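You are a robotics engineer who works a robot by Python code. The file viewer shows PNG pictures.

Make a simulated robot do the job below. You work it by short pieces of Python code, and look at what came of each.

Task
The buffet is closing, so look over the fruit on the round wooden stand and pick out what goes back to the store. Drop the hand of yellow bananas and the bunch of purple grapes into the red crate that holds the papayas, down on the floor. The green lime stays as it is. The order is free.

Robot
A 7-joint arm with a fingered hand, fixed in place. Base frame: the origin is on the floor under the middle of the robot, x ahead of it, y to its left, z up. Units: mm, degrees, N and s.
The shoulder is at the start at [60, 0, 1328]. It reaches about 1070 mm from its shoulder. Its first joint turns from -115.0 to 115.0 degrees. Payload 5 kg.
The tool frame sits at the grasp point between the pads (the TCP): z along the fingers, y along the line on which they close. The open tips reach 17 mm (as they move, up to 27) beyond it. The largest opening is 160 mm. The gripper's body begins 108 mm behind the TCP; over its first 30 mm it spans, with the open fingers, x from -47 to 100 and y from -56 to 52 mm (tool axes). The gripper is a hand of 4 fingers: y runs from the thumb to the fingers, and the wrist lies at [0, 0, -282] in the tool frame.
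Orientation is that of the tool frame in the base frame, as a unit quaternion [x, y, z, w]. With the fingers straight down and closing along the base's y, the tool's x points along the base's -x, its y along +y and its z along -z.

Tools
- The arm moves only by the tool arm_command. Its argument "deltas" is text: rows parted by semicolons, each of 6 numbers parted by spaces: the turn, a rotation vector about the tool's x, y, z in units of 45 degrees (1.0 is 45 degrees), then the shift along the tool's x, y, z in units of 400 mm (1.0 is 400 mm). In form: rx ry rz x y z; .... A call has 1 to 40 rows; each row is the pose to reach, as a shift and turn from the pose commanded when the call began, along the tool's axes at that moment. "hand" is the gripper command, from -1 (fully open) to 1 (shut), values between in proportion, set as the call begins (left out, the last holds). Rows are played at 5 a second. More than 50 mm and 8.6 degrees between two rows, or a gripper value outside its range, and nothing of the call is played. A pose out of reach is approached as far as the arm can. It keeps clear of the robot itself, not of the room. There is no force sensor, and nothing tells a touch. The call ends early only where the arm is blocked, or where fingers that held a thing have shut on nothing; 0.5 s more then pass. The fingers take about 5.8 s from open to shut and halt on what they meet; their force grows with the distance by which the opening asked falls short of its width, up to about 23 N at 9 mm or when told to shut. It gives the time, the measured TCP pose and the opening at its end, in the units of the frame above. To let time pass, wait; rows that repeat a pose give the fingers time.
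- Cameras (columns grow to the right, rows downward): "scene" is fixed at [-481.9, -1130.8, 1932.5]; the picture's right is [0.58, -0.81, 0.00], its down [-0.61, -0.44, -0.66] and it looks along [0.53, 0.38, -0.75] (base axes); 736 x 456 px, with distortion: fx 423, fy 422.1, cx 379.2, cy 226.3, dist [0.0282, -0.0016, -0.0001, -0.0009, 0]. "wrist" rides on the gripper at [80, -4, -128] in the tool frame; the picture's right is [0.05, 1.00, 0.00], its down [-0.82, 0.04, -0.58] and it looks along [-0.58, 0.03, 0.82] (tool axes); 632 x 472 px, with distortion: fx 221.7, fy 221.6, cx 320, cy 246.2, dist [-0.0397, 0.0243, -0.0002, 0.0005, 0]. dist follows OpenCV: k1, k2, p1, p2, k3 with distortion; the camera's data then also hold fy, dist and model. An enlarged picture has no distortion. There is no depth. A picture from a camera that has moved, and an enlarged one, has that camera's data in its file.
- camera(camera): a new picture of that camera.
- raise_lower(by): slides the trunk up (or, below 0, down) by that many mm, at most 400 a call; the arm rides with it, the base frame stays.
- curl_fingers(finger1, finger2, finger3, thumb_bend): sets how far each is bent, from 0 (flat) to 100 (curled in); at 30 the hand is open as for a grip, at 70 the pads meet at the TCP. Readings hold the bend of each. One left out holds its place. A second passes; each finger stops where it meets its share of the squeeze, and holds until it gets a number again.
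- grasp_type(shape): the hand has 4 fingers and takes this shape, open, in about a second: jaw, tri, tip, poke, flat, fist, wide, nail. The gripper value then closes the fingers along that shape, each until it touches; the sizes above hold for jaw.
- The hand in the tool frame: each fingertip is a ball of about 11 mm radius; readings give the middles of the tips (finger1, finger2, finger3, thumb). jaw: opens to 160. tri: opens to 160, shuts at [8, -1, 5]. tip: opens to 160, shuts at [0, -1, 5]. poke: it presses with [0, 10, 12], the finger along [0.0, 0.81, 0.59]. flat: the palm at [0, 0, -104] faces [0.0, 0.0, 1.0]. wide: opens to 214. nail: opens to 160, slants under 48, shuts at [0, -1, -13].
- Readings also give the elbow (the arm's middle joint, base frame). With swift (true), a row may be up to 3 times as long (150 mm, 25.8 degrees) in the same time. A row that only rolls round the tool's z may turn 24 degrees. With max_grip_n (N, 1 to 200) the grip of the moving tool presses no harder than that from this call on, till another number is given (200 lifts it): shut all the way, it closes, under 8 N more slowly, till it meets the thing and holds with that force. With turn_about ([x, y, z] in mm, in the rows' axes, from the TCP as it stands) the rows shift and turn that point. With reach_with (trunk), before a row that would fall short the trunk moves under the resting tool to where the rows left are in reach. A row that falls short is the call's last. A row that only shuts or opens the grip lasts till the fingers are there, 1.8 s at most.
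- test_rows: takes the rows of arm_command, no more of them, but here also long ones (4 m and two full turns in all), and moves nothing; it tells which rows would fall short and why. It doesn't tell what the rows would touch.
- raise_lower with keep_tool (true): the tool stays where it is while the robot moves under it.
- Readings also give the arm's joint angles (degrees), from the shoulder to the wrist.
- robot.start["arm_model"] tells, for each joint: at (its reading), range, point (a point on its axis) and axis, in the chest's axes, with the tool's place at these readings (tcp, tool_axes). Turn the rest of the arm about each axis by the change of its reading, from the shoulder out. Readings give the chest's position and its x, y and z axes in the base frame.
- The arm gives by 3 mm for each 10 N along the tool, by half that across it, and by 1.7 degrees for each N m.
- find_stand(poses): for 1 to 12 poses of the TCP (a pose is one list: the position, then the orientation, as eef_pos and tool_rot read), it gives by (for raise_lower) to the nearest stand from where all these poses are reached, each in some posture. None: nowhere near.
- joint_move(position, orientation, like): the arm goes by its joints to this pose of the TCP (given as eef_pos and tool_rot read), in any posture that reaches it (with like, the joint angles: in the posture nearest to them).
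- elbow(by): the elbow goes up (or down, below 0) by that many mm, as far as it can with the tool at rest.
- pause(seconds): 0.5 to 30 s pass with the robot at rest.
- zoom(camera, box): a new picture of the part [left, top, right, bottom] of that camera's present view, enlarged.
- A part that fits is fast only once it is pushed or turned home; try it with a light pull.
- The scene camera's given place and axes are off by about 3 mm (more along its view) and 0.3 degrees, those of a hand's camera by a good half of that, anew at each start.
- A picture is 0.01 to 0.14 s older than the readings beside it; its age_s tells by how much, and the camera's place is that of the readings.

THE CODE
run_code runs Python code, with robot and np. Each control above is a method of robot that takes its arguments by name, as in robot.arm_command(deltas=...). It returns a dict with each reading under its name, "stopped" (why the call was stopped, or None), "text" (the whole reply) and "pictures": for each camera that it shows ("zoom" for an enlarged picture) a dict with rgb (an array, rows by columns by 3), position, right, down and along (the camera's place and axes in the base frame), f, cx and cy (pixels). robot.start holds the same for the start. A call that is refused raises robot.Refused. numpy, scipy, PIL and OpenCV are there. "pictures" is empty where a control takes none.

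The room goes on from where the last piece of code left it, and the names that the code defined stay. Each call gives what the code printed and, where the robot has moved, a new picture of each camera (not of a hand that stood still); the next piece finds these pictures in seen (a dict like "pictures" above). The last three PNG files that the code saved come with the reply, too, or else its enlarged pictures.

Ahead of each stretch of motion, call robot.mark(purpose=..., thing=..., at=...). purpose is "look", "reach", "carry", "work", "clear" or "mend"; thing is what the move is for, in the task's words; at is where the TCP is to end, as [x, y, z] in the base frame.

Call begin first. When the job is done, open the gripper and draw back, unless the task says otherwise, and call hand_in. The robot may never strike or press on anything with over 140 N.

Request:
begin()

```text
The code runs in /workdir/runs/start0.
clock: 0.0
eef_pos: [145.6, -524.4, 1266.0]
tool_rot: [0.0, 1.0, 0.0, 0.0]
finger_gap: 159.9
shape: jaw
bend: [30.0, 30.0, 30.0, 30.0]
fingertips: [[29.9, 90.2, 7.1], [-0.1, 90.1, 6.5], [-29.4, 90.5, 7.0], [-0.2, -91.8, 4.5]]
joint angles: [28.1, 40.8, -76.6, 97.0, 14.1, 90.6, 130.7]
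elbow: [271.1, -153.9, 1614.0]
trunk travel left (down, up): [-937.0, 53.0]
chest position: [-0.6, -0.3, 1327.6]
chest axes: [[1.0, -0.0002, 0.0], [0.0002, 1.0, 0.0001], [0.0, -0.0001, 1.0]]
at 0 s; pictures: scene, wrist
```

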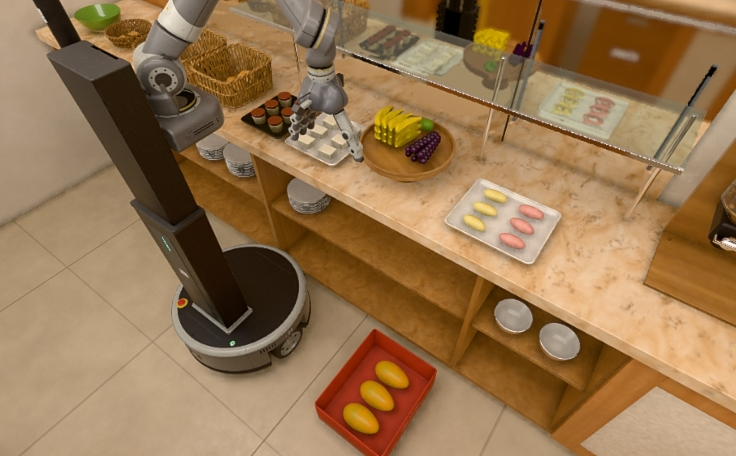

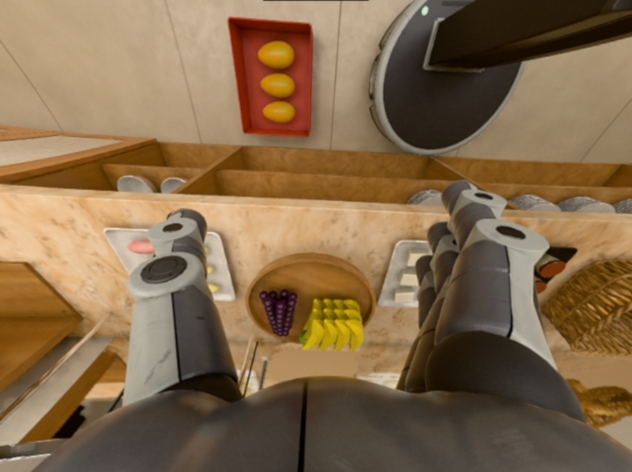

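```python
import numpy as np, cv2, json
from PIL import Image
s=robot.start
for k,v in s.items():
    if k not in('pictures',): print(k,v)
for c,p in s['pictures'].items():
    print(c,{k:v for k,v in p.items() if k!='rgb'})
z1=robot.zoom(camera='scene',box=[345,85,475,195])
z2=robot.zoom(camera='wrist',box=[235,240,395,370])
z3=robot.zoom(camera='scene',box=[280,0,736,280])
for z in (z1,z2,z3):
    p=z['pictures']['zoom'];print({k:v for k,v in p.items() if k!='rgb'},p['rgb'].shape)
```

```text
stopped None
text clock: 0.0
eef_pos: [145.6, -524.4, 1266.0]
tool_rot: [0.0, 1.0, 0.0, 0.0]
finger_gap: 159.9
shape: jaw
bend: [30.0, 30.0, 30.0, 30.0]
fingertips: [[29.9, 90.2, 7.1], [-0.1, 90.1, 6.5], [-29.4, 90.5, 7.0], [-0.2, -91.8, 4.5]]
joint angles: [28.1, 40.8, -76.6, 97.0, 14.1, 90.6, 130.7]
elbow: [271.1, -153.9, 1614.0]
trunk travel left (down, up): [-937.0, 53.0]
chest position: [-0.6, -0.3, 1327.6]
chest axes: [[1.0, -0.0002, 0.0], [0.0002, 1.0, 0.0001], [0.0, -0.0001, 1.0]]
clock 0.0
eef_pos [145.6, -524.4, 1266.0]
tool_rot [0.0, 1.0, 0.0, 0.0]
finger_gap 159.9
shape jaw
bend [30.0, 30.0, 30.0, 30.0]
fingertips [[29.9, 90.2, 7.1], [-0.1, 90.1, 6.5], [-29.4, 90.5, 7.0], [-0.2, -91.8, 4.5]]
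joint angles [28.1, 40.8, -76.6, 97.0, 14.1, 90.6, 130.7]
elbow [271.1, -153.9, 1614.0]
trunk travel left (down, up) [-937.0, 53.0]
chest position [-0.6, -0.3, 1327.6]
chest axes [[1.0, -0.0002, 0.0], [0.0002, 1.0, 0.0001], [0.0, -0.0001, 1.0]]
arm_model {'at': [28.1, 40.78, -76.63, 97.02, 14.11, 90.59, 130.65], 'range': [[-112.0, 112.0], [-18.0, 155.0], [-147.0, 147.0], [2.0, 147.0], [-164.0, 164.0], [-164.0, 164.0], [-172.0, 172.0]], 'point': [[60.0, 0.1, -99.9], [60.0, 0.1, 0.1], [126.8, -35.6, 88.0], [270.8, -156.1, 287.1], [245.2, -285.4, 285.6], [145.7, -524.9, 220.8], [145.7, -525.0, 150.8]], 'axis': [[0.0, -0.0001, -1.0], [0.4711, 0.8821, -0.0001], [0.5761, -0.3076, 0.7573], [0.7588, -0.1431, -0.6354], [-0.372, -0.896, -0.2424], [0.5641, -0.6571, -0.5001], [0.0, -0.0001, -1.0]], 'slides': [False, False, False, False, False, False, False], 'tcp': [145.8, -525.0, -60.9], 'tool_axes': [[-1.0, 0.0002, 0.0], [0.0002, 1.0, -0.0001], [0.0, -0.0001, -1.0]]}
scene {'position': array([ -481.9, -1130.8,  1932.5]), 'right': array([ 0.5836, -0.812 ,  0.    ]), 'down': array([-0.6128, -0.4404, -0.6561]), 'along': array([ 0.5328,  0.3829, -0.7547]), 'f': 423.0, 'cx': 379.2, 'cy': 226.3, 'fy': 422.1, 'dist': array([ 0.0282, -0.0016, -0.0001, -0.0009,  0.    ]), 'model': 'radial', 'age_s': 0.081}
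wrist {'position': array([  65.7, -528.5, 1395.1]), 'right': array([-5.220e-02,  9.987e-01, -1.000e-04]), 'down': array([0.8144, 0.0427, 0.5788]), 'along': array([ 0.578 ,  0.0301, -0.8155]), 'f': 221.7, 'cx': 320.0, 'cy': 246.2, 'fy': 221.6, 'dist': array([-0.0397,  0.0243, -0.0002,  0.0005,  0.    ]), 'model': 'radial', 'age_s': 0.021}
{'position': array([ -481.9, -1130.8,  1932.5]), 'right': array([ 0.5836, -0.812 ,  0.    ]), 'down': array([-0.6128, -0.4404, -0.6561]), 'along': array([ 0.5328,  0.3829, -0.7547]), 'f': 1750.2, 'cx': 240.5, 'cy': 583.9, 'age_s': 0.081} (454, 736, 3)
{'position': array([  65.7, -528.5, 1395.1]), 'right': array([-5.220e-02,  9.987e-01, -1.000e-04]), 'down': array([0.8144, 0.0427, 0.5788]), 'along': array([ 0.578 ,  0.0301, -0.8155]), 'f': 794.5, 'cx': 334.4, 'cy': 22.2, 'age_s': 0.021} (472, 632, 3)
{'position': array([ -481.9, -1130.8,  1932.5]), 'right': array([ 0.5836, -0.812 ,  0.    ]), 'down': array([-0.6128, -0.4404, -0.6561]), 'along': array([ 0.5328,  0.3829, -0.7547]), 'f': 690.8, 'cx': 162.1, 'cy': 366.7, 'age_s': 0.081} (454, 736, 3)
at 0 s; pictures: 002_zoom.png, 003_zoom.png, 004_zoom.png
```

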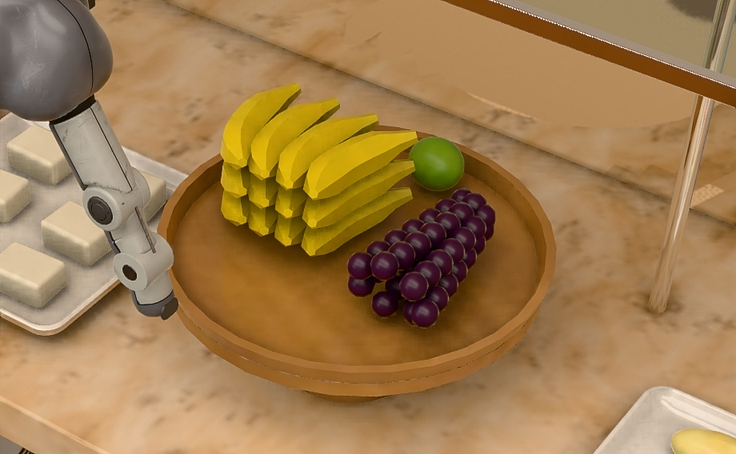

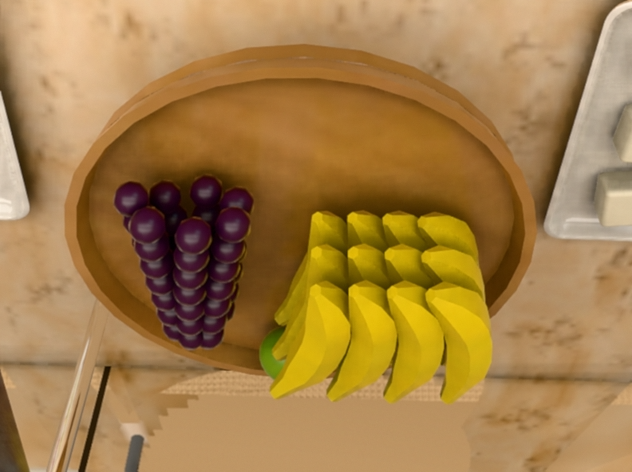

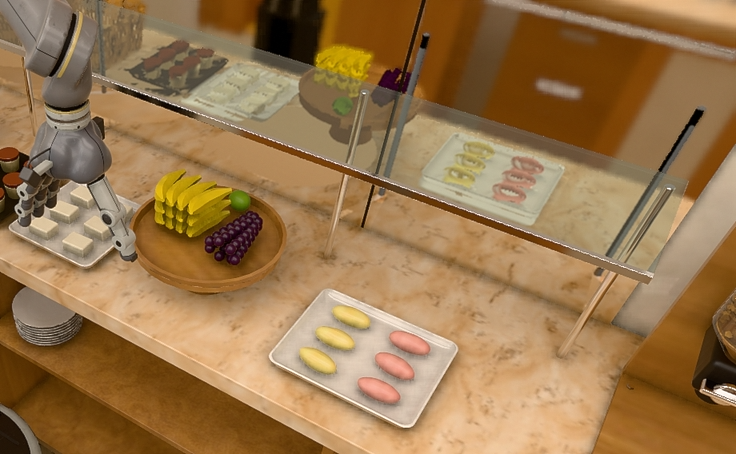

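```python
Z1=z1['pictures']['zoom'];Z2=z2['pictures']['zoom'];Z3=z3['pictures']['zoom']
S0=s['pictures']['scene'];W0=s['pictures']['wrist']
def ray(p,uv):
    u,v=uv
    if 'dist' in p and p['dist'] is not None:
        K=np.array([[p['f'],0,p['cx']],[0,p.get('fy',p['f']),p['cy']],[0,0,1.]])
        x,y=cv2.undistortPoints(np.array([[[u,v]]],float),K,np.array(p['dist'],float))[0,0]
    else:
        x=(u-p['cx'])/p['f'];y=(v-p['cy'])/p['f']
    d=np.array(p['along'])+x*np.array(p['right'])+y*np.array(p['down'])
    return np.array(p['position'],float),d/np.linalg.norm(d)
def tri(*obs):
    A=np.zeros((3,3));b=np.zeros(3);rs=[]
    for p,uv in obs:
        o,d=ray(p,uv);M=np.eye(3)-np.outer(d,d);A+=M;b+=M@o;rs.append((o,M))
    X=np.linalg.solve(A,b)
    return X.round(1),[round(float(np.linalg.norm(M@(X-o))),1) for o,M in rs]
def onz(p,uv,z):
    o,d=ray(p,uv);return (o+d*(z-o[2])/d[2]).round(1)
def proj(p,X):
    X=np.atleast_2d(np.array(X,float))-np.array(p['position'])
    c=np.stack([X@np.array(p['right']),X@np.array(p['down']),X@np.array(p['along'])],1)
    K=np.array([[p['f'],0,p['cx']],[0,p.get('fy',p['f']),p['cy']],[0,0,1.]])
    d=np.array(p['dist'],float) if 'dist' in p else np.zeros(5)
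    return cv2.projectPoints(c,np.zeros(3),np.zeros(3),K,d)[0][:,0]
print('banana tips')
for a,b in [((297,88),(450,399)),((337,103),(393,398)),((376,120),(334,397)),((414,137),(277,395))]:
    print(tri((Z1,a),(Z2,b)))
print('lower tips',tri((Z1,(412,166)),(Z2,(278,355))),tri((Z1,(410,193)),(Z2,(279,320))))
print('near ends', tri((Z1,(312,197)),(Z2,(318,287))),tri((Z1,(311,225)),(Z2,(318,250))),tri((Z1,(310,253)),(Z2,(318,215))))
print('lime',tri((Z1,(436,164)),(Z2,(285,354))))
print('grapes',tri((Z1,(384,265)),(Z2,(193,235))),tri((Z1,(360,265)),(Z2,(232,224))),tri((Z1,(413,286)),(Z2,(147,225))),tri((Z1,(424,313)),(Z2,(131,198))),tri((Z1,(384,304)),(Z2,(206,191))))
z4=robot.zoom(camera='scene',box=[295,320,465,456]);Z4=z4['pictures']['zoom']
z5=robot.zoom(camera='wrist',box=[190,5,360,145]);Z5=z5['pictures']['zoom']
z6=robot.zoom(camera='scene',box=[200,0,500,190]);Z6=z6['pictures']['zoom']
```

```text
banana tips
(array([ 583.2, -423.4, 1099.9]), [2.4, 2.4])
(array([ 585.9, -462. , 1098.8]), [2.4, 2.4])
(array([ 582.6, -502.6, 1100.7]), [2.8, 2.8])
(array([ 579.6, -541.2, 1101.8]), [3.0, 3.0])
lower tips (array([ 579.6, -541.9, 1073.3]), [2.4, 2.4]) (array([ 579.3, -542.6, 1046.2]), [1.9, 1.9])
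near ends (array([ 467.9, -517.6, 1098.4]), [1.9, 1.9]) (array([ 467.6, -518. , 1071.5]), [1.8, 1.8]) (array([ 467.2, -518.4, 1043.9]), [1.7, 1.7])
lime (array([ 629.2, -537.4, 1043. ]), [1.0, 1.0])
grapes (array([ 454.8, -594.5, 1074.6]), [1.1, 1.1]) (array([ 456.6, -572.1, 1063.3]), [1.3, 1.3]) (array([ 452.2, -623.1, 1069.8]), [1.5, 1.5]) (array([ 449.6, -636.4, 1051.2]), [1.4, 1.4]) (array([ 463.3, -592.8, 1030.1]), [1.8, 1.8])
at 0 s; pictures: 005_zoom.png, 006_zoom.png, 007_zoom.png
```

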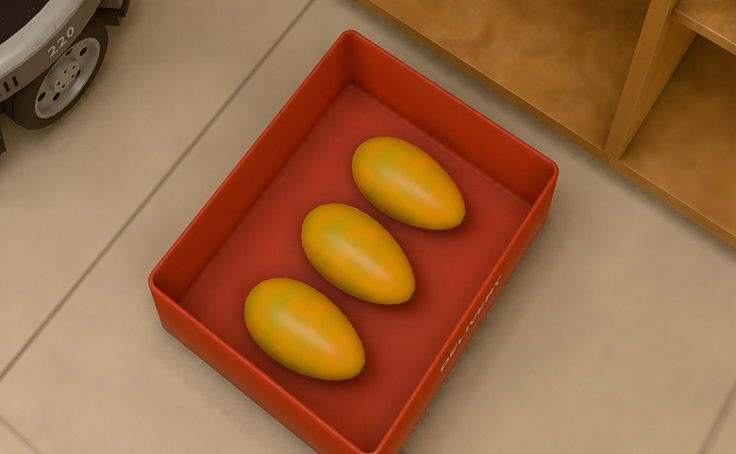

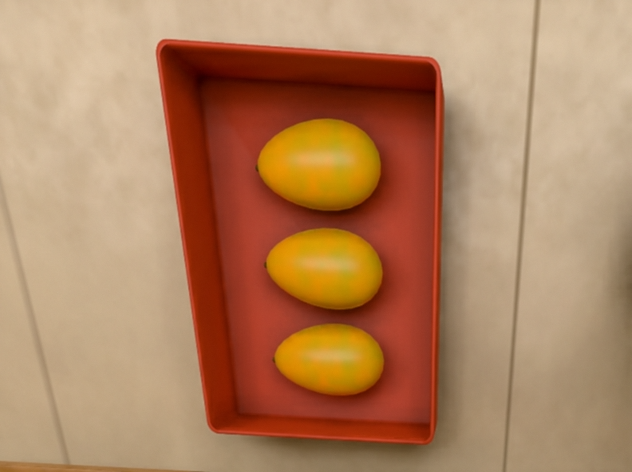

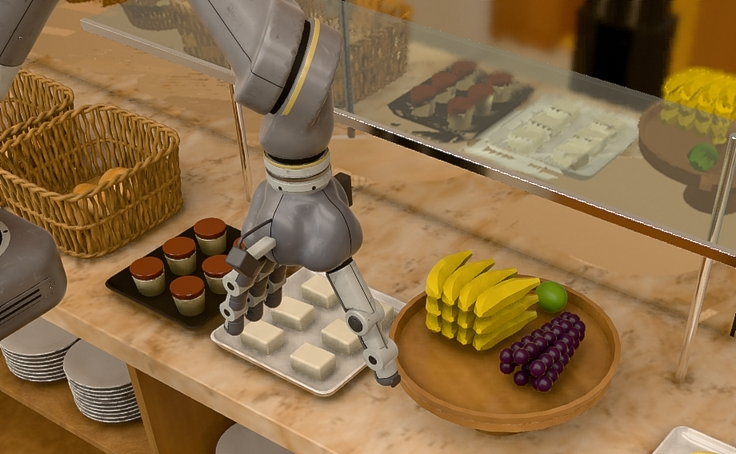

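```python
print('crate rim')
for a,b in [((349,31),(431,442)),((558,166),(211,431)),((150,279),(438,60)),((372,462),(159,41))]:
    print(tri((Z4,a),(Z5,b)))
print('crate floor')
for a,b in [((350,84),(430,422)),((531,206),(236,413))]:
    print(tri((Z4,a),(Z5,b)))
print('papayas')
for a,b in [((408,183),(330,359)),((358,254),(325,268)),((305,329),(320,164)),((465,219),(273,359)),((414,295),(265,265)),((364,371),(256,168))]:
    print(tri((Z4,a),(Z5,b)))
print('tray',tri((Z3,(329,290)),(W0,(234,299))),tri((Z3,(270,357)),(W0,(219,234))),tri((Z3,(408,427)),(W0,(104,229))))
z7=robot.zoom(camera='wrist',box=[200,300,440,420]);Z7=z7['pictures']['zoom']
z8=robot.zoom(camera='wrist',box=[0,280,220,472]);Z8=z8['pictures']['zoom']
z9=robot.zoom(camera='scene',box=[430,10,736,230]);Z9=z9['pictures']['zoom']
```

```text
crate rim
(array([ 258.6, -574.5,  143. ]), [2.5, 2.5])
(array([ 258.5, -905.9,  153.8]), [3.3, 3.3])
(array([-154.8, -576.1,  157.7]), [0.6, 0.6])
(array([-156.8, -908.9,  144.8]), [1.7, 1.7])
crate floor
(array([ 249.6, -581.9,    4.1]), [2.9, 2.9])
(array([ 242.9, -892.9,   39.8]), [9.1, 9.1])
papayas
(array([ 165.4, -739.3,   42. ]), [2.1, 2.1])
(array([  50.3, -740. ,   41.6]), [2.5, 2.5])
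(array([ -65.1, -740.2,   43.1]), [1.7, 1.7])
(array([ 169.8, -828.3,   42.3]), [2.4, 2.4])
(array([  51.1, -828.3,   40. ]), [2.8, 2.8])
(array([ -58.5, -829.5,   35.8]), [3.7, 3.7])
tray (array([ 630. , -777.9,  912.5]), [1.4, 1.4]) (array([ 381.4, -772.8,  914.8]), [0.2, 0.2]) (array([  378.1, -1061.6,   917.7]), [1.0, 1.0])
at 0 s; pictures: 008_zoom.png, 009_zoom.png, 010_zoom.png
```

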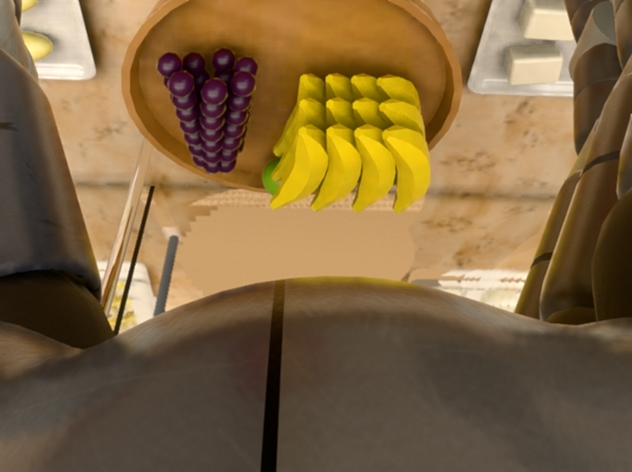

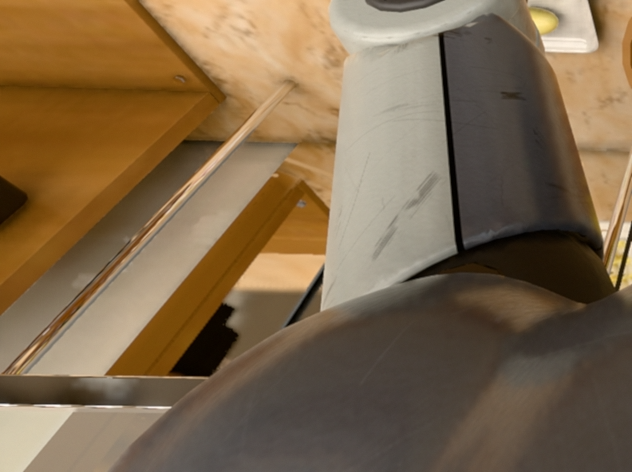

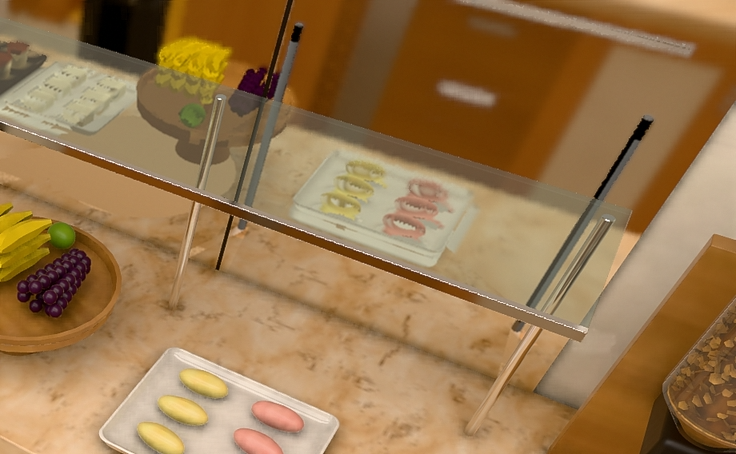

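```python
def xz(a,b):
    o1,d1=ray(*a);o2,d2=ray(*b)
    t=np.linalg.solve(np.array([[d1[0],-d2[0]],[d1[2],-d2[2]]]),(o2-o1)[[0,2]])
    return (o1+t[0]*d1).round(1),(o2+t[1]*d2).round(1)
print('guard front lower',xz((Z9,(580,341)),(Z8,(60,376))),xz((Z9,(10,135)),(Z8,(160,377))))
print('guard front upper',xz((Z9,(584,331)),(Z8,(60,405))))
print('post feet',tri((Z9,(471,432)),(Z8,(290,84))),tri((Z9,(173,305)),(Z7,(148,143))))
for uv in [(607,221),(220,98)]:
    o,d=ray(Z9,uv); 
    for x in (740,750,760): print(o+d*(x-o[0])/d[0])
print('counter edge',xz((S0,(400,232)),(W0,(320,202))),xz((S0,(400,238)),(W0,(320,198))))
# rim
rim1=[(157,240),(175,195),(215,157),(440,136),(500,163),(540,205),(555,255),(540,305),(490,347),(420,370),(340,374),(260,360),(200,322)]
rim2=[(66,215),(80,165),(120,115),(200,72),(300,57),(400,72),(480,125),(520,175),(536,235),(522,285),(85,280),(130,330),(200,362)]
from scipy.optimize import least_squares
def res(q):
    r=[]
    for P,l in((Z1,rim1),(Z2,rim2)):
        for uv in l:
            o,d=ray(P,uv);X=o+d*(q[2]-o[2])/d[2];r.append(np.hypot(X[0]-q[0],X[1]-q[1])-q[3])
    return r
f=least_squares(res,[520,-540,1040,160]);print(f.x,np.round(f.fun,1))
za=robot.zoom(camera='scene',box=[365,98,450,170]);ZA=za['pictures']['zoom']
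zb=robot.zoom(camera='wrist',box=[252,280,372,360]);ZB=zb['pictures']['zoom']
zc=robot.zoom(camera='scene',box=[270,40,390,170]);ZC=zc['pictures']['zoom']
```

```text
guard front lower (array([  473.1, -1257.2,  1297.4]), array([ 473.1, -928.7, 1297.4])) (array([ 466.9, -528.6, 1298.6]), array([ 466.9, -869.1, 1298.6]))
guard front upper (array([  474.6, -1255. ,  1309.4]), array([ 474.6, -916.7, 1309.4]))
post feet (array([  747.9, -1241.3,   896.6]), [2.4, 2.4]) (array([ 736.9, -720. ,  920.9]), [11.1, 11.1])
[  740.         -1239.36775076  1291.83931302]
[  750.         -1240.2562666   1286.59616148]
[  760.         -1241.14478244  1281.35300994]
[ 740.         -717.49011239 1294.48805069]
[ 750.         -714.10759428 1289.26657635]
[ 760.         -710.72507617 1284.04510201]
counter edge (array([ 319.2, -642.8,  826.9]), array([ 319.2, -515.3,  826.9])) (array([ 323.3, -641.7,  789.7]), array([ 323.3, -515.1,  789.7]))
[ 519.86558019 -529.08553629 1027.79970862  165.46598121] [-0.5 -2.7 -1.6 -0.3  0.6 -2.3 -2.6 -0.2  0.7  0.7  1.2  4.5 -0.1 -2.9
 -3.8 -2.   0.7  2.4  3.4 -3.3 -3.5  0.2  4.1 -1.1  4.4  3.9]
at 0 s; pictures: 011_zoom.png, 012_zoom.png, 013_zoom.png
```

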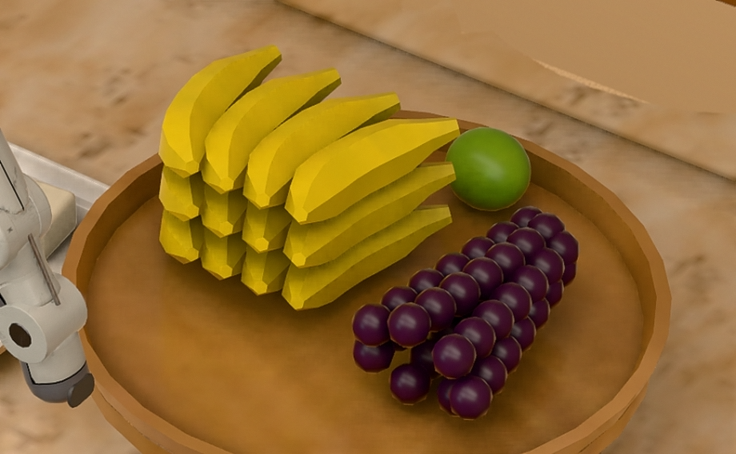

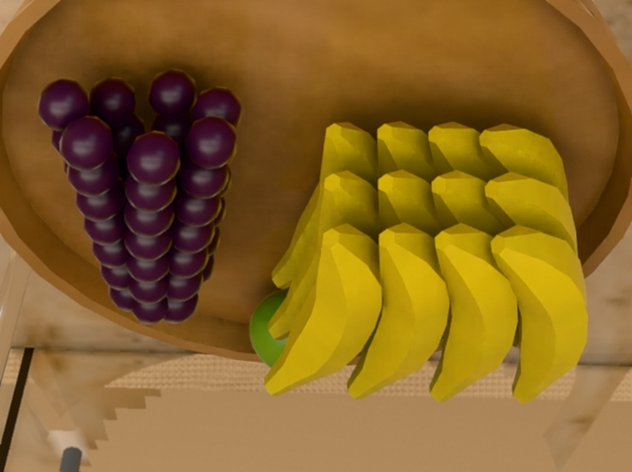

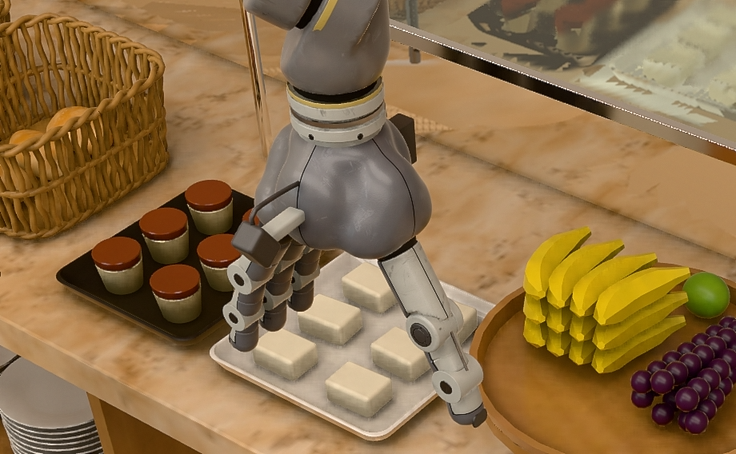

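```python
def onx(p,uv,x):
    o,d=ray(p,uv);return (o+d*(x-o[0])/d[0]).round(1)
tcp=np.array(s['eef_pos'])
def tl(X): 
    d=np.array(X)-tcp; return np.array([-d[0],d[1],-d[2]]).round(1)
for n,a,b in [('th j1',(420,335),(164,269)),('th j2',(446,386),(172,227)),('f1 j1',(236,279),(510,232)),('f1 j2',(233,316),(484,196))]:
    X,e=tri((ZC,a),(W0,b));print(n,tl(X),e)
print('thumb base',tl(onx(ZC,(391,262),145.6-13)))
print('near ends top')
for a,b in [((301,217),(333,237)),((260,203),(388,236)),((222,187),(443,238)),((184,172),(500,243))]:
    print(tri((ZA,a),(ZB,b)))
print('near ends mid/bottom')
for a,b in [((299,260),(334,183)),((260,245),(387,182)),((296,304),(334,131)),((259,290),(386,131))]:
    print(tri((ZA,a),(ZB,b)))
print('tips')
for a,b in [((456,127),(271,388)),((397,102),(353,392)),((338,76),(437,394)),((278,54),(521,396))]:
    print(tri((ZA,a),(ZB,b)))
print('outline +y top layer',[tuple(onz(ZB,uv,1098)[:2]) for uv in [(520,228),(560,243),(580,265),(587,310),(584,345),(565,375),(535,398)]])
print('outline -y top layer',[tuple(onz(ZB,uv,1098)[:2]) for uv in [(322,240),(318,275),(312,300),(295,335),(280,360),(265,382)]])
# top-down rectification at the top layer
def ortho(p,z,x0=430,x1=670,y0=-670,y1=-370,k=3):
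    ys,xs=np.meshgrid(np.arange(y1,y0,-1/k),np.arange(x1,x0,-1/k))
    P=np.stack([xs.ravel(),ys.ravel(),np.full(xs.size,z)],1)
    uv=proj(p,P).reshape(xs.shape+(2,)).astype(np.float32)
    im=cv2.remap(p['rgb'],uv[...,0],uv[...,1],cv2.INTER_LINEAR).copy()
    st=20 if k>=2 else 50
    for y in range(int(np.ceil(y0/st))*st,y1,st):
        c=int((y1-y)*k);cv2.line(im,(c,0),(c,8),(255,255,255),1);cv2.putText(im,str(y),(c-16,20),0,.35,(255,255,255),1)
        for x in range(int(np.ceil(x0/st))*st,x1,st): cv2.circle(im,(c,int((x1-x)*k)),1,(0,255,255),-1)
    for x in range(int(np.ceil(x0/st))*st,x1,st):
        r=int((x1-x)*k);cv2.putText(im,str(x),(0,r+4),0,.35,(255,255,255),1)
    return im
Image.fromarray(ortho(ZB,1100)).save('o1.png');Image.fromarray(ortho(ZA,1100)).save('o2.png')
Image.fromarray(np.hstack([ortho(Z5,44,-190,290,-940,-540,1.5),ortho(Z4,44,-190,290,-940,-540,1.5)])).save('o3.png')
```

```text
th j1 [ 14.8 -68.  -57.1] [1.2, 1.2]
th j2 [ 12.3 -85.6 -19.9] [0.6, 0.6]
f1 j1 [ 34.3  82.4 -48.6] [1.3, 1.3]
f1 j2 [ 39.1  86.9 -18.6] [1.1, 1.1]
thumb base [  13.   -45.3 -102.8]
near ends top
(array([ 469.2, -518.3, 1099.5]), [2.0, 2.0])
(array([ 464.3, -496. , 1101.6]), [2.0, 2.0])
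(array([ 461.5, -474. , 1103.8]), [2.0, 2.0])
(array([ 459.2, -451.5, 1106.1]), [2.8, 2.8])
near ends mid/bottom
(array([ 469.2, -518.2, 1072.3]), [2.0, 2.0])
(array([ 466. , -495.6, 1073.5]), [1.8, 1.8])
(array([ 467.5, -518.7, 1044.9]), [2.0, 2.0])
(array([ 467. , -495.3, 1044. ]), [2.2, 2.2])
tips
(array([ 578.7, -542.9, 1102.6]), [2.2, 2.2])
(array([ 579.7, -504.9, 1102.7]), [2.3, 2.3])
(array([ 581.9, -465.5, 1101.8]), [1.9, 1.9])
(array([ 581.1, -426.4, 1101.5]), [2.3, 2.3])
outline +y top layer [(np.float64(464.5), np.float64(-441.1)), (np.float64(473.6), np.float64(-423.1)), (np.float64(488.2), np.float64(-412.3)), (np.float64(520.5), np.float64(-403.9)), (np.float64(547.6), np.float64(-400.7)), (np.float64(572.6), np.float64(-405.5)), (np.float64(593.2), np.float64(-416.6))]
outline -y top layer [(np.float64(476.7), np.float64(-522.3)), (np.float64(501.0), np.float64(-523.1)), (np.float64(519.3), np.float64(-525.2)), (np.float64(546.5), np.float64(-532.1)), (np.float64(567.1), np.float64(-538.5)), (np.float64(586.0), np.float64(-545.3))]
at 0 s; pictures: o1.png, o2.png, o3.png
```

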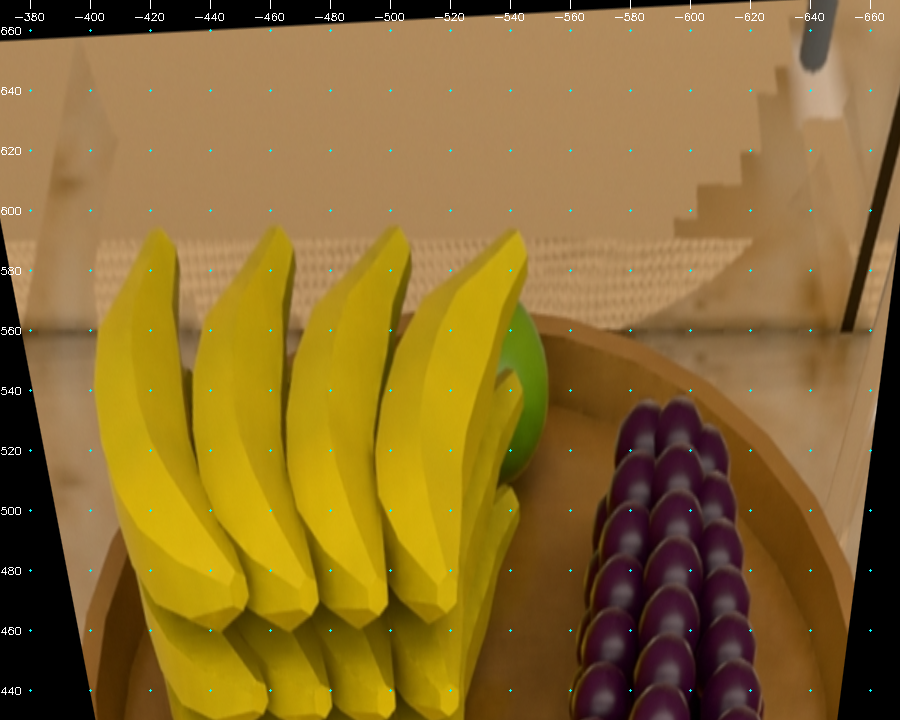

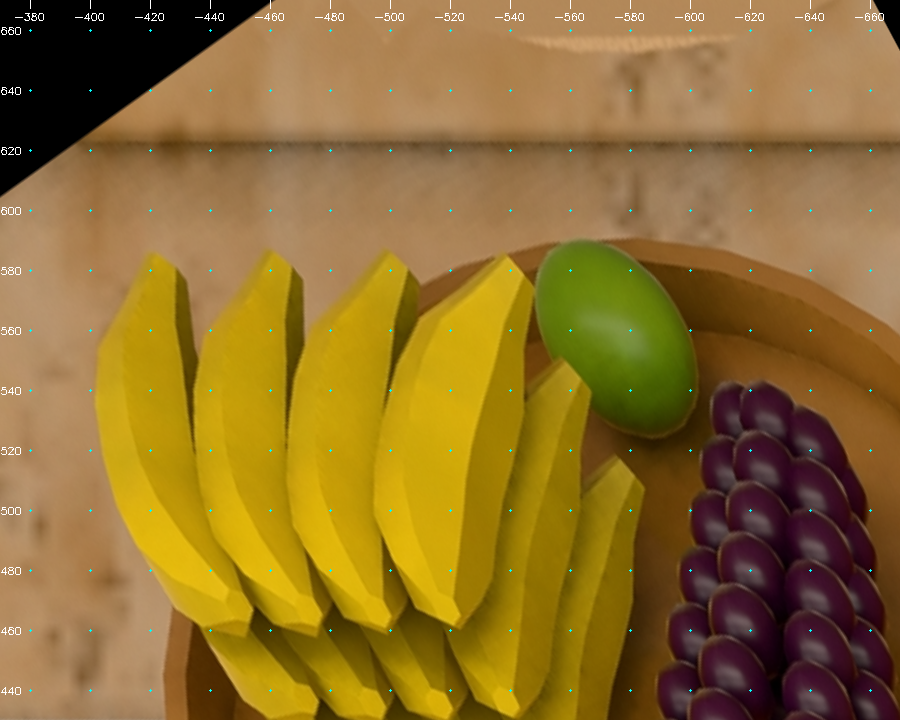

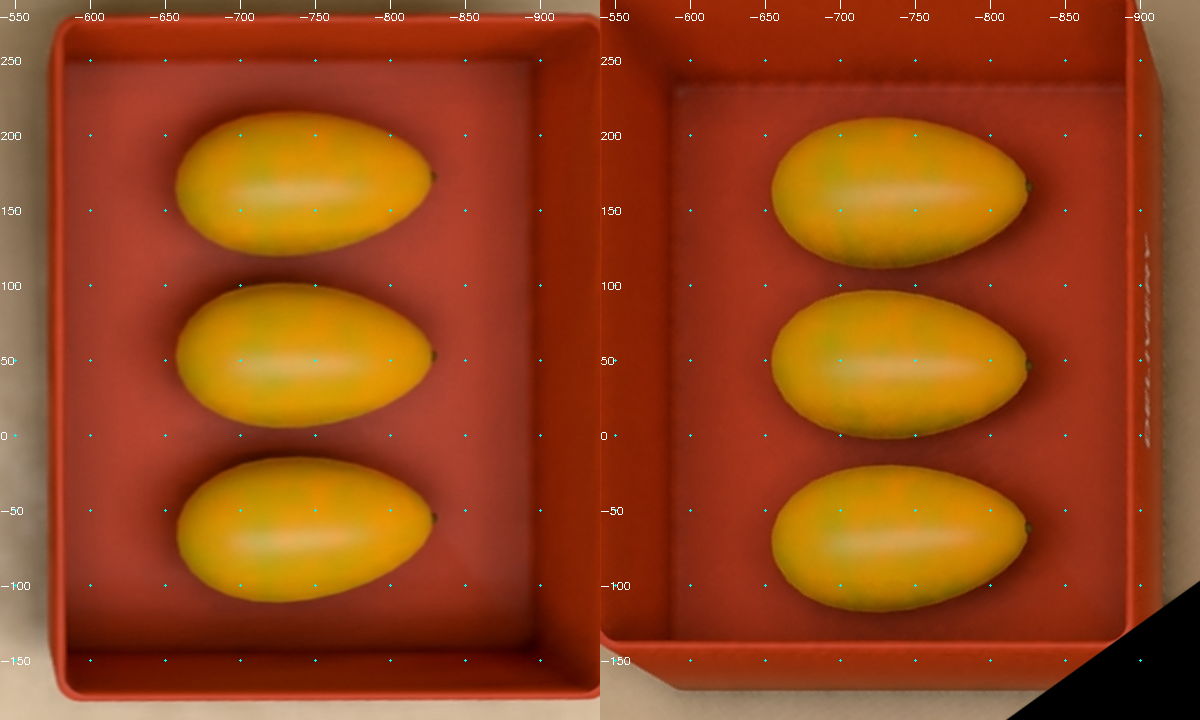

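```python
from scipy.spatial.transform import Rotation as R, Slerp, RotationSpline
from scipy.interpolate import CubicSpline, PchipInterpolator
R0=R.from_quat([0,1,0,0])
def ori(tilt,yaw=0,side=0):
    return R.from_euler('z',yaw,degrees=True)*R.from_euler('x',side,degrees=True)*R.from_euler('y',-tilt,degrees=True)*R0
cmd={'p':np.array(s['eef_pos'],float),'R':R0}
def path(wps,step=40,rstep=7,start=None,ease=True):
    st=start or (cmd['p'],cmd['R'])
    P=np.array([st[0]]+[w[0] for w in wps],float);Rs=R.concatenate([st[1]]+[w[1] for w in wps])
    d=np.array([max(np.linalg.norm(P[i+1]-P[i])/step,np.degrees((Rs[i].inv()*Rs[i+1]).magnitude())/rstep,1e-3) for i in range(len(P)-1)])
    t=np.r_[0,np.cumsum(d)]
    fp=PchipInterpolator(t,P);fr=Slerp(t,Rs)
    n=int(np.ceil(t[-1]))+(2 if ease else 0)
    while True:
        w=np.ones(n)
        if ease and n>=4: w[0]=w[-1]=.35;w[1]=w[-2]=.75
        ts=np.minimum(np.cumsum(w)/w.sum()*t[-1],t[-1])
        out=[(fp(x),fr(x)) for x in ts]
        al=[st]+out
        if all(np.linalg.norm(a[0]-b[0])<49 and np.degrees((a[1].inv()*b[1]).magnitude())<8.4 for a,b in zip(al,al[1:])): return out
        n+=1
def rows(poses,start=None):
    p0,r0=start or (cmd['p'],cmd['R'])
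    return '; '.join(' '.join('%.5f'%v for v in np.r_[np.degrees((r0.inv()*r).as_rotvec())/45,r0.inv().apply(np.array(p)-p0)/400]) for p,r in poses)
def go(poses,**kw):
    global last
    last=robot.arm_command(deltas=rows(poses),**kw)
    cmd['p'],cmd['R']=np.array(poses[-1][0],float),poses[-1][1]
    print(last['text']);return last
AM=s['arm_model']
def fk(q,chest=(0,0,1327.6)):
    T=np.eye(4);pts=[]
    for i in range(7):
        a=np.array(AM['axis'][i]);p=np.array(AM['point'][i])
        pts.append(T[:3,:3]@p+T[:3,3]+chest)
        Rm=R.from_rotvec(a/np.linalg.norm(a)*np.radians(q[i]-AM['at'][i])).as_matrix()
        M=np.eye(4);M[:3,:3]=Rm;M[:3,3]=p-Rm@p;T=T@M
    return T[:3,:3]@AM['tcp']+T[:3,3]+chest,R.from_matrix(T[:3,:3]@np.array(AM['tool_axes']).T),np.array(pts)
lo,hi=np.array(AM['range']).T
def ik(p,r,q0,chest=(0,0,1327.6)):
    def f(q):
        a,b,_=fk(q,np.array(chest));return np.r_[a-p,np.degrees((b*r.inv()).as_rotvec())*5,(q-q0)*.02]
    o=least_squares(f,np.clip(q0,lo+1e-3,hi-1e-3),bounds=(lo,hi));return o.x,np.linalg.norm(o.fun[:6])
def sim(poses,q,cz=1327.6,every=2):
    q=np.array(q,float)
    for i,(p,r) in enumerate(poses):
        q,e=ik(p,r,q,(0,0,cz))
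        if i%every==0 or i==len(poses)-1:
            pts=fk(q,np.array((0,0,cz)))[2];print(np.round(p),q.round(),'elb',pts[3].round(),'wr',pts[5].round(),round(e,1))
    return q
print('box',tl(tri((ZC,(405,120)),(ZC,(405,121)))[0]) if 0 else '')
for uv in[(413,120),(415,160),(398,114)]:
    o,d=ray(ZC,uv)
    print([tl(o+d*(y-o[1])/d[1]) for y in(-544,-524,-504)])
pre=(np.array([416,-465,1184.]),ori(45));gr=(np.array([516,-465,1084.]),ori(45))
p1=path([((300,-485,1250),ori(30)),pre]);p2=path([gr],start=pre,step=25)
q=sim(p1+p2,s['joint angles'])
print(robot.test_rows(deltas=rows(p1+p2)))
```

```text
box 
[array([ -48.1,  -19.6, -166.5]), array([ -71.1,    0.4, -149.4]), array([ -94.1,   20.4, -132.4])]
[array([ -47.3,  -19.6, -138.2]), array([ -70.3,    0.4, -120.2]), array([ -93.3,   20.4, -102.2])]
[array([ -34. ,  -19.6, -177. ]), array([ -56.5,    0.4, -160.3]), array([ -79.1,   20.4, -143.7])]
[ 158. -521. 1266.] [ 28.  40. -76.  98.  15.  91. 131.] elb [ 268. -152. 1619.] wr [ 146. -521. 1547.] 0.0
[ 217. -504. 1262.] [ 26.  36. -74. 102.  23.  91. 130.] elb [ 257. -137. 1634.] wr [ 150. -504. 1536.] 0.0
[ 284. -488. 1253.] [ 25.  34. -70. 107.  35.  90. 127.] elb [ 248. -130. 1642.] wr [ 157. -488. 1504.] 0.0
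[ 349. -476. 1231.] [ 25.  35. -65. 111.  48.  88. 123.] elb [ 258. -131. 1636.] wr [ 182. -475. 1458.] 0.0
[ 405. -467. 1193.] [ 26.  39. -58. 113.  61.  87. 117.] elb [ 279. -144. 1615.] wr [ 211. -466. 1397.] 0.0
[ 422. -465. 1178.] [ 26.  41. -56. 113.  65.  87. 115.] elb [ 288. -149. 1605.] wr [ 222. -465. 1377.] 0.0
[ 450. -465. 1150.] [ 25.  45. -54. 112.  70.  85. 116.] elb [ 309. -153. 1585.] wr [ 251. -465. 1349.] 0.0
[ 482. -465. 1118.] [ 24.  50. -51. 109.  75.  83. 116.] elb [ 330. -157. 1559.] wr [ 283. -465. 1317.] 0.0
[ 510. -465. 1090.] [ 24.  54. -49. 107.  80.  82. 117.] elb [ 347. -159. 1536.] wr [ 311. -465. 1289.] 0.0
[ 516. -465. 1084.] [ 24.  55. -49. 106.  81.  81. 118.] elb [ 351. -159. 1531.] wr [ 317. -465. 1283.] 0.0
{'stopped': None, 'text': 'every row is in reach\nfingertips at the last pose, as now bent (base frame): [[500.0, -376.0, 1058.0], [521.0, -376.0, 1080.0], [542.0, -376.0, 1101.0], [519.0, -558.0, 1082.0]]', 'every row is in reach': '', 'fingertips at the last pose, as now bent (base frame)': [[500.0, -376.0, 1058.0], [521.0, -376.0, 1080.0], [542.0, -376.0, 1101.0], [519.0, -558.0, 1082.0]], 'pictures': {}}
at 0 s; pictures: scene, wrist
```

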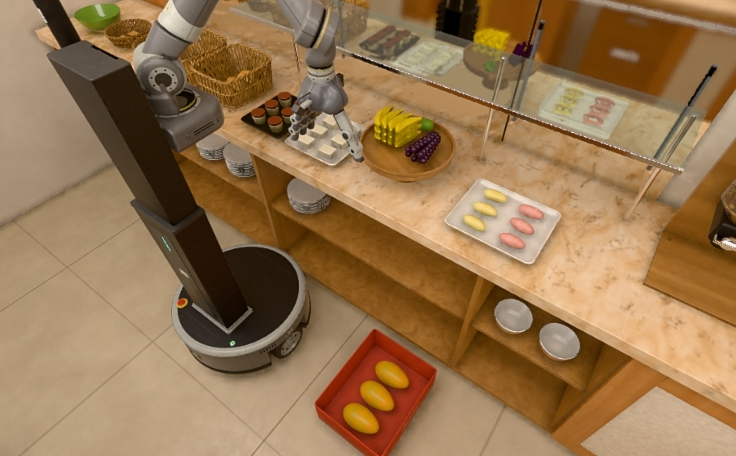

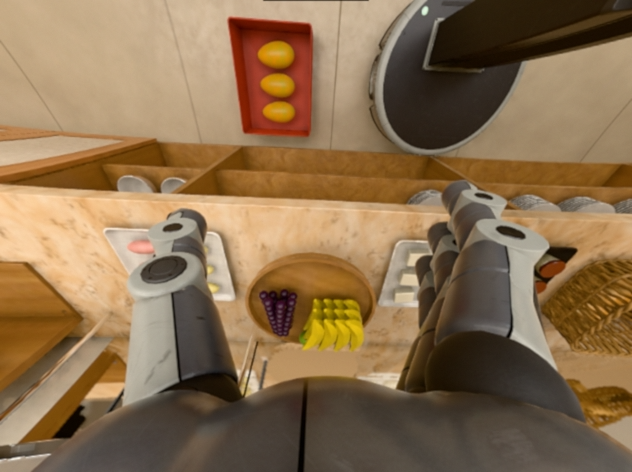

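```python
robot.mark(purpose='reach',thing='hand of yellow bananas',at=[516,-465,1084])
go(p1)
zd=robot.zoom(camera='wrist',box=[150,180,450,400]);ZD=zd['pictures']['zoom']
```

```text
clock: 2.5
eef_pos: [415.6, -467.4, 1183.8]
tool_rot: [0.0, 0.924, 0.002, 0.382]
finger_gap: 159.9
shape: jaw
bend: [30.0, 30.0, 30.0, 30.0]
fingertips: [[29.7, 89.4, 6.0], [-0.2, 89.6, 5.7], [-30.3, 90.0, 6.0], [-0.2, -91.8, 4.5]]
joint angles: [26.9, 40.0, -56.1, 113.0, 62.9, 86.8, 116.1]
elbow: [282.4, -149.7, 1608.7]
joints allow a turn about the tool's z of: [60.0, -300.0]
trunk travel left (down, up): [-937.0, 53.0]
chest position: [-0.6, -0.2, 1327.6]
chest axes: [[1.0, 0.0, 0.0], [0.0, 1.0, 0.0], [0.0, 0.0, 1.0]]
at 2 s; pictures: scene, wrist, 017_zoom.png
```

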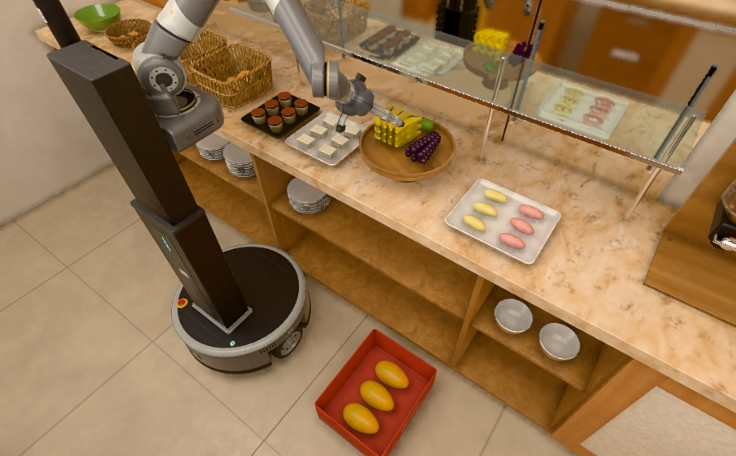

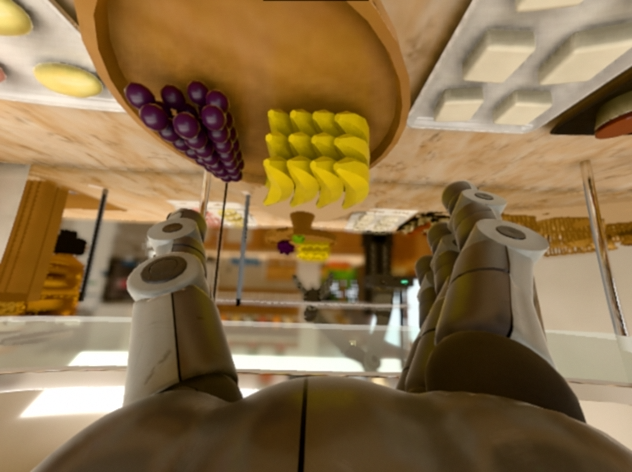

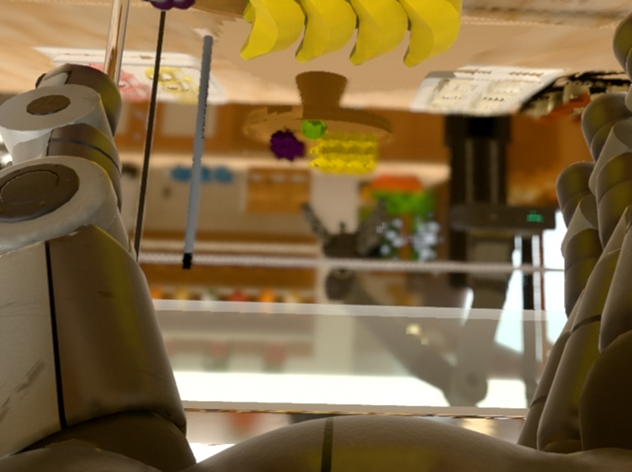

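```python
W1=seen['wrist']
ze=robot.zoom(camera='wrist',box=[240,95,400,215]);ZE=ze['pictures']['zoom']
zf=robot.zoom(camera='wrist',box=[105,70,265,190]);ZF=zf['pictures']['zoom']
zg=robot.zoom(camera='scene',box=[300,40,470,190]);ZG=zg['pictures']['zoom']
print('glass',xz((ZD,(230,410)),(Z9,(10,135))),xz((ZD,(230,410)),(Z8,(160,377))))
print(proj(ZE,[[578.7,-542.9,1102.6],[581.1,-426.4,1101.5],[469.2,-518.3,1099.5],[467.5,-518.7,1044.9],[525,-402,1098],[510,-524,1098]]))
print(proj(ZF,[[454.8,-594.5,1074.6],[456.6,-572.1,1063.3],[452.2,-623.1,1069.8],[449.6,-636.4,1051.2],[463.3,-592.8,1030.1]]))
```

```text
glass (array([ 472.2, -510.3, 1295.1]), array([ 472.2, -525.3, 1295.1])) (array([ 475.9, -511.1, 1296.5]), array([ 475.9, -876.7, 1296.5]))
[[ 99.99761234 422.37582726]
 [406.12672559 436.11597372]
 [106.83347839 256.0271602 ]
 [120.12927951  61.88900738]
 [506.08902572 367.77408346]
 [115.92038547 326.48846064]]
[[310.93394755 208.51118259]
 [414.72081309 178.25459252]
 [184.77007508 175.64742393]
 [132.86744794  95.0495109 ]
 [361.24039621  80.45547669]]
at 2 s; pictures: 019_zoom.png, 020_zoom.png, 021_zoom.png
```

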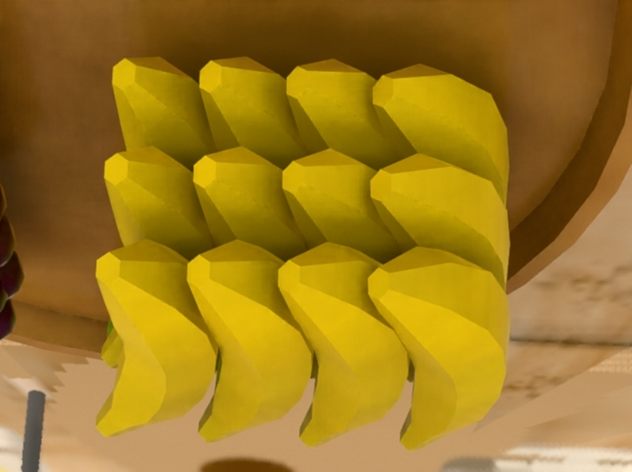

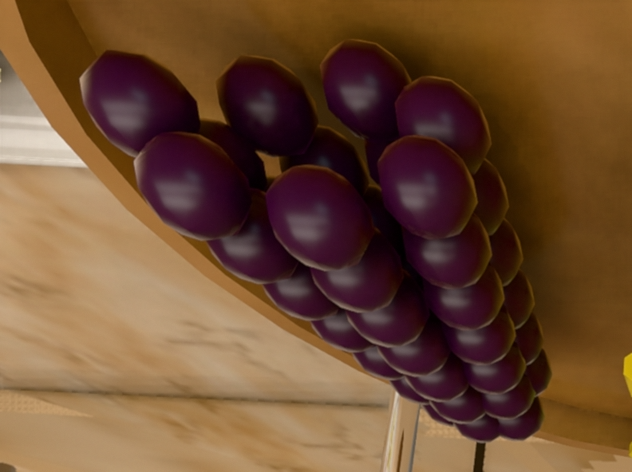

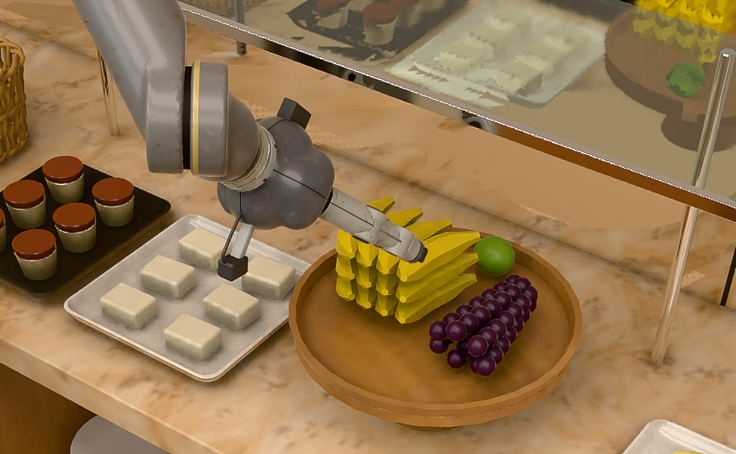

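```python
gr=(np.array([517,-463.5,1084.]),ori(45))
go(path([gr],step=30))
go([gr],hand=1)
zg=robot.zoom(camera='scene',box=[320,40,470,190]);ZG=zg['pictures']['zoom']
```

```text
clock: 4.3
eef_pos: [518.5, -465.4, 1084.7]
tool_rot: [0.0, 0.925, 0.001, 0.381]
finger_gap: 159.9
shape: jaw
bend: [30.0, 30.0, 30.0, 30.0]
fingertips: [[29.7, 89.4, 6.0], [-0.2, 89.6, 5.7], [-30.3, 90.0, 6.0], [0.8, -93.7, 4.3]]
joint angles: [23.6, 53.9, -48.5, 105.7, 80.4, 80.2, 118.5]
elbow: [347.5, -158.1, 1535.2]
joints allow a turn about the tool's z of: [50.0, -290.0]
trunk travel left (down, up): [-937.0, 53.0]
chest position: [-0.6, -0.5, 1327.6]
chest axes: [[1.0, -0.0002, 0.0], [0.0002, 1.0, 0.0002], [0.0, -0.0002, 1.0]]
clock: 7.5
eef_pos: [518.3, -465.4, 1085.2]
tool_rot: [0.0, 0.925, -0.004, 0.38]
finger_gap: 130.9
shape: jaw
bend: [47.0, 44.0, 44.0, 31.0]
fingertips: [[30.9, 56.4, 5.8], [0.0, 62.9, 7.6], [-29.7, 61.9, 6.9], [0.1, -91.7, 4.0]]
joint angles: [23.4, 53.8, -48.6, 106.1, 81.0, 79.9, 118.2]
elbow: [349.5, -156.2, 1536.1]
joints allow a turn about the tool's z of: [50.0, -290.0]
trunk travel left (down, up): [-937.0, 53.0]
chest position: [-0.8, -0.3, 1327.6]
chest axes: [[1.0, -0.0001, 0.0001], [0.0001, 1.0, 0.0001], [-0.0001, -0.0001, 1.0]]
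at 7 s; pictures: scene, wrist, 024_zoom.png
```

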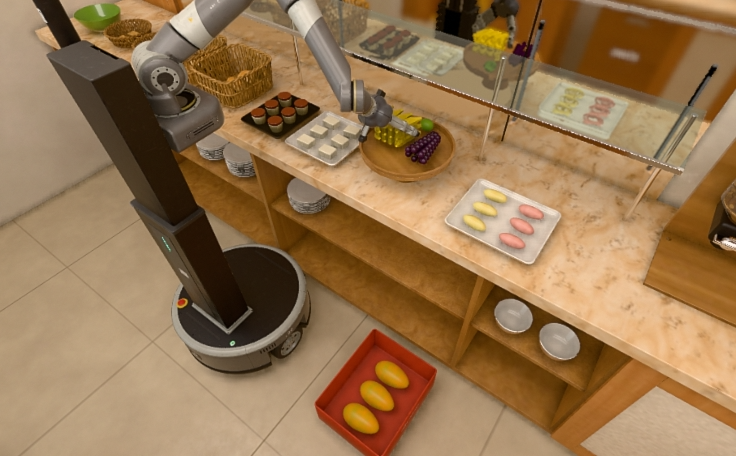

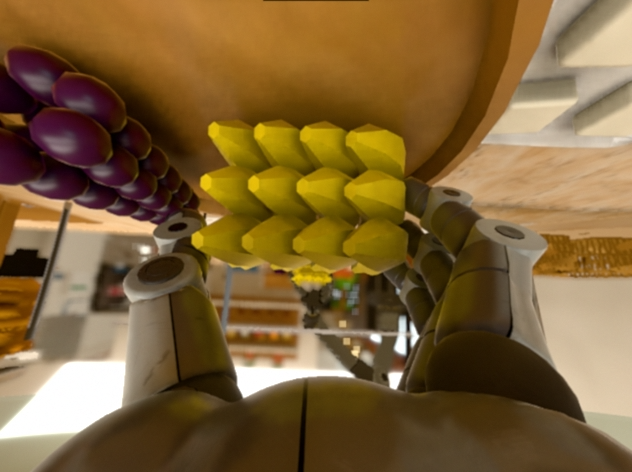

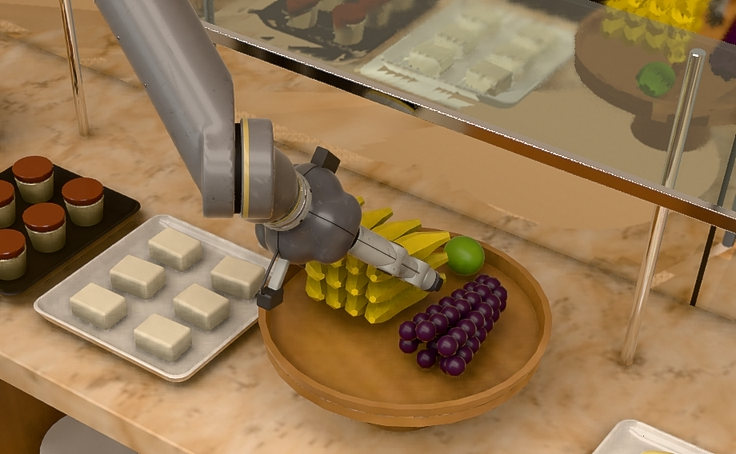

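```python
W2=seen['wrist']
zh=robot.zoom(camera='wrist',box=[110,100,470,370]);ZH=zh['pictures']['zoom']
zi=robot.zoom(camera='scene',box=[365,98,450,170]);ZI=zi['pictures']['zoom']
zj=robot.zoom(camera='wrist',box=[120,190,280,310]);ZJ=zj['pictures']['zoom']
print(zj['text'])
print(proj(ZH,[[469.2,-518.3,1101],[467.5,-518.7,1047],[463,-450,1102],[525,-402,1098]]))
```

```text
3.87 times; it has an f, cx and cy of its own
[[163.18093449 235.55503797]
 [185.5661766   46.26795692]
 [429.35976242 247.87142541]
 [516.66901749 273.45471132]]
at 7 s; pictures: 026_zoom.png, 027_zoom.png, 028_zoom.png
```

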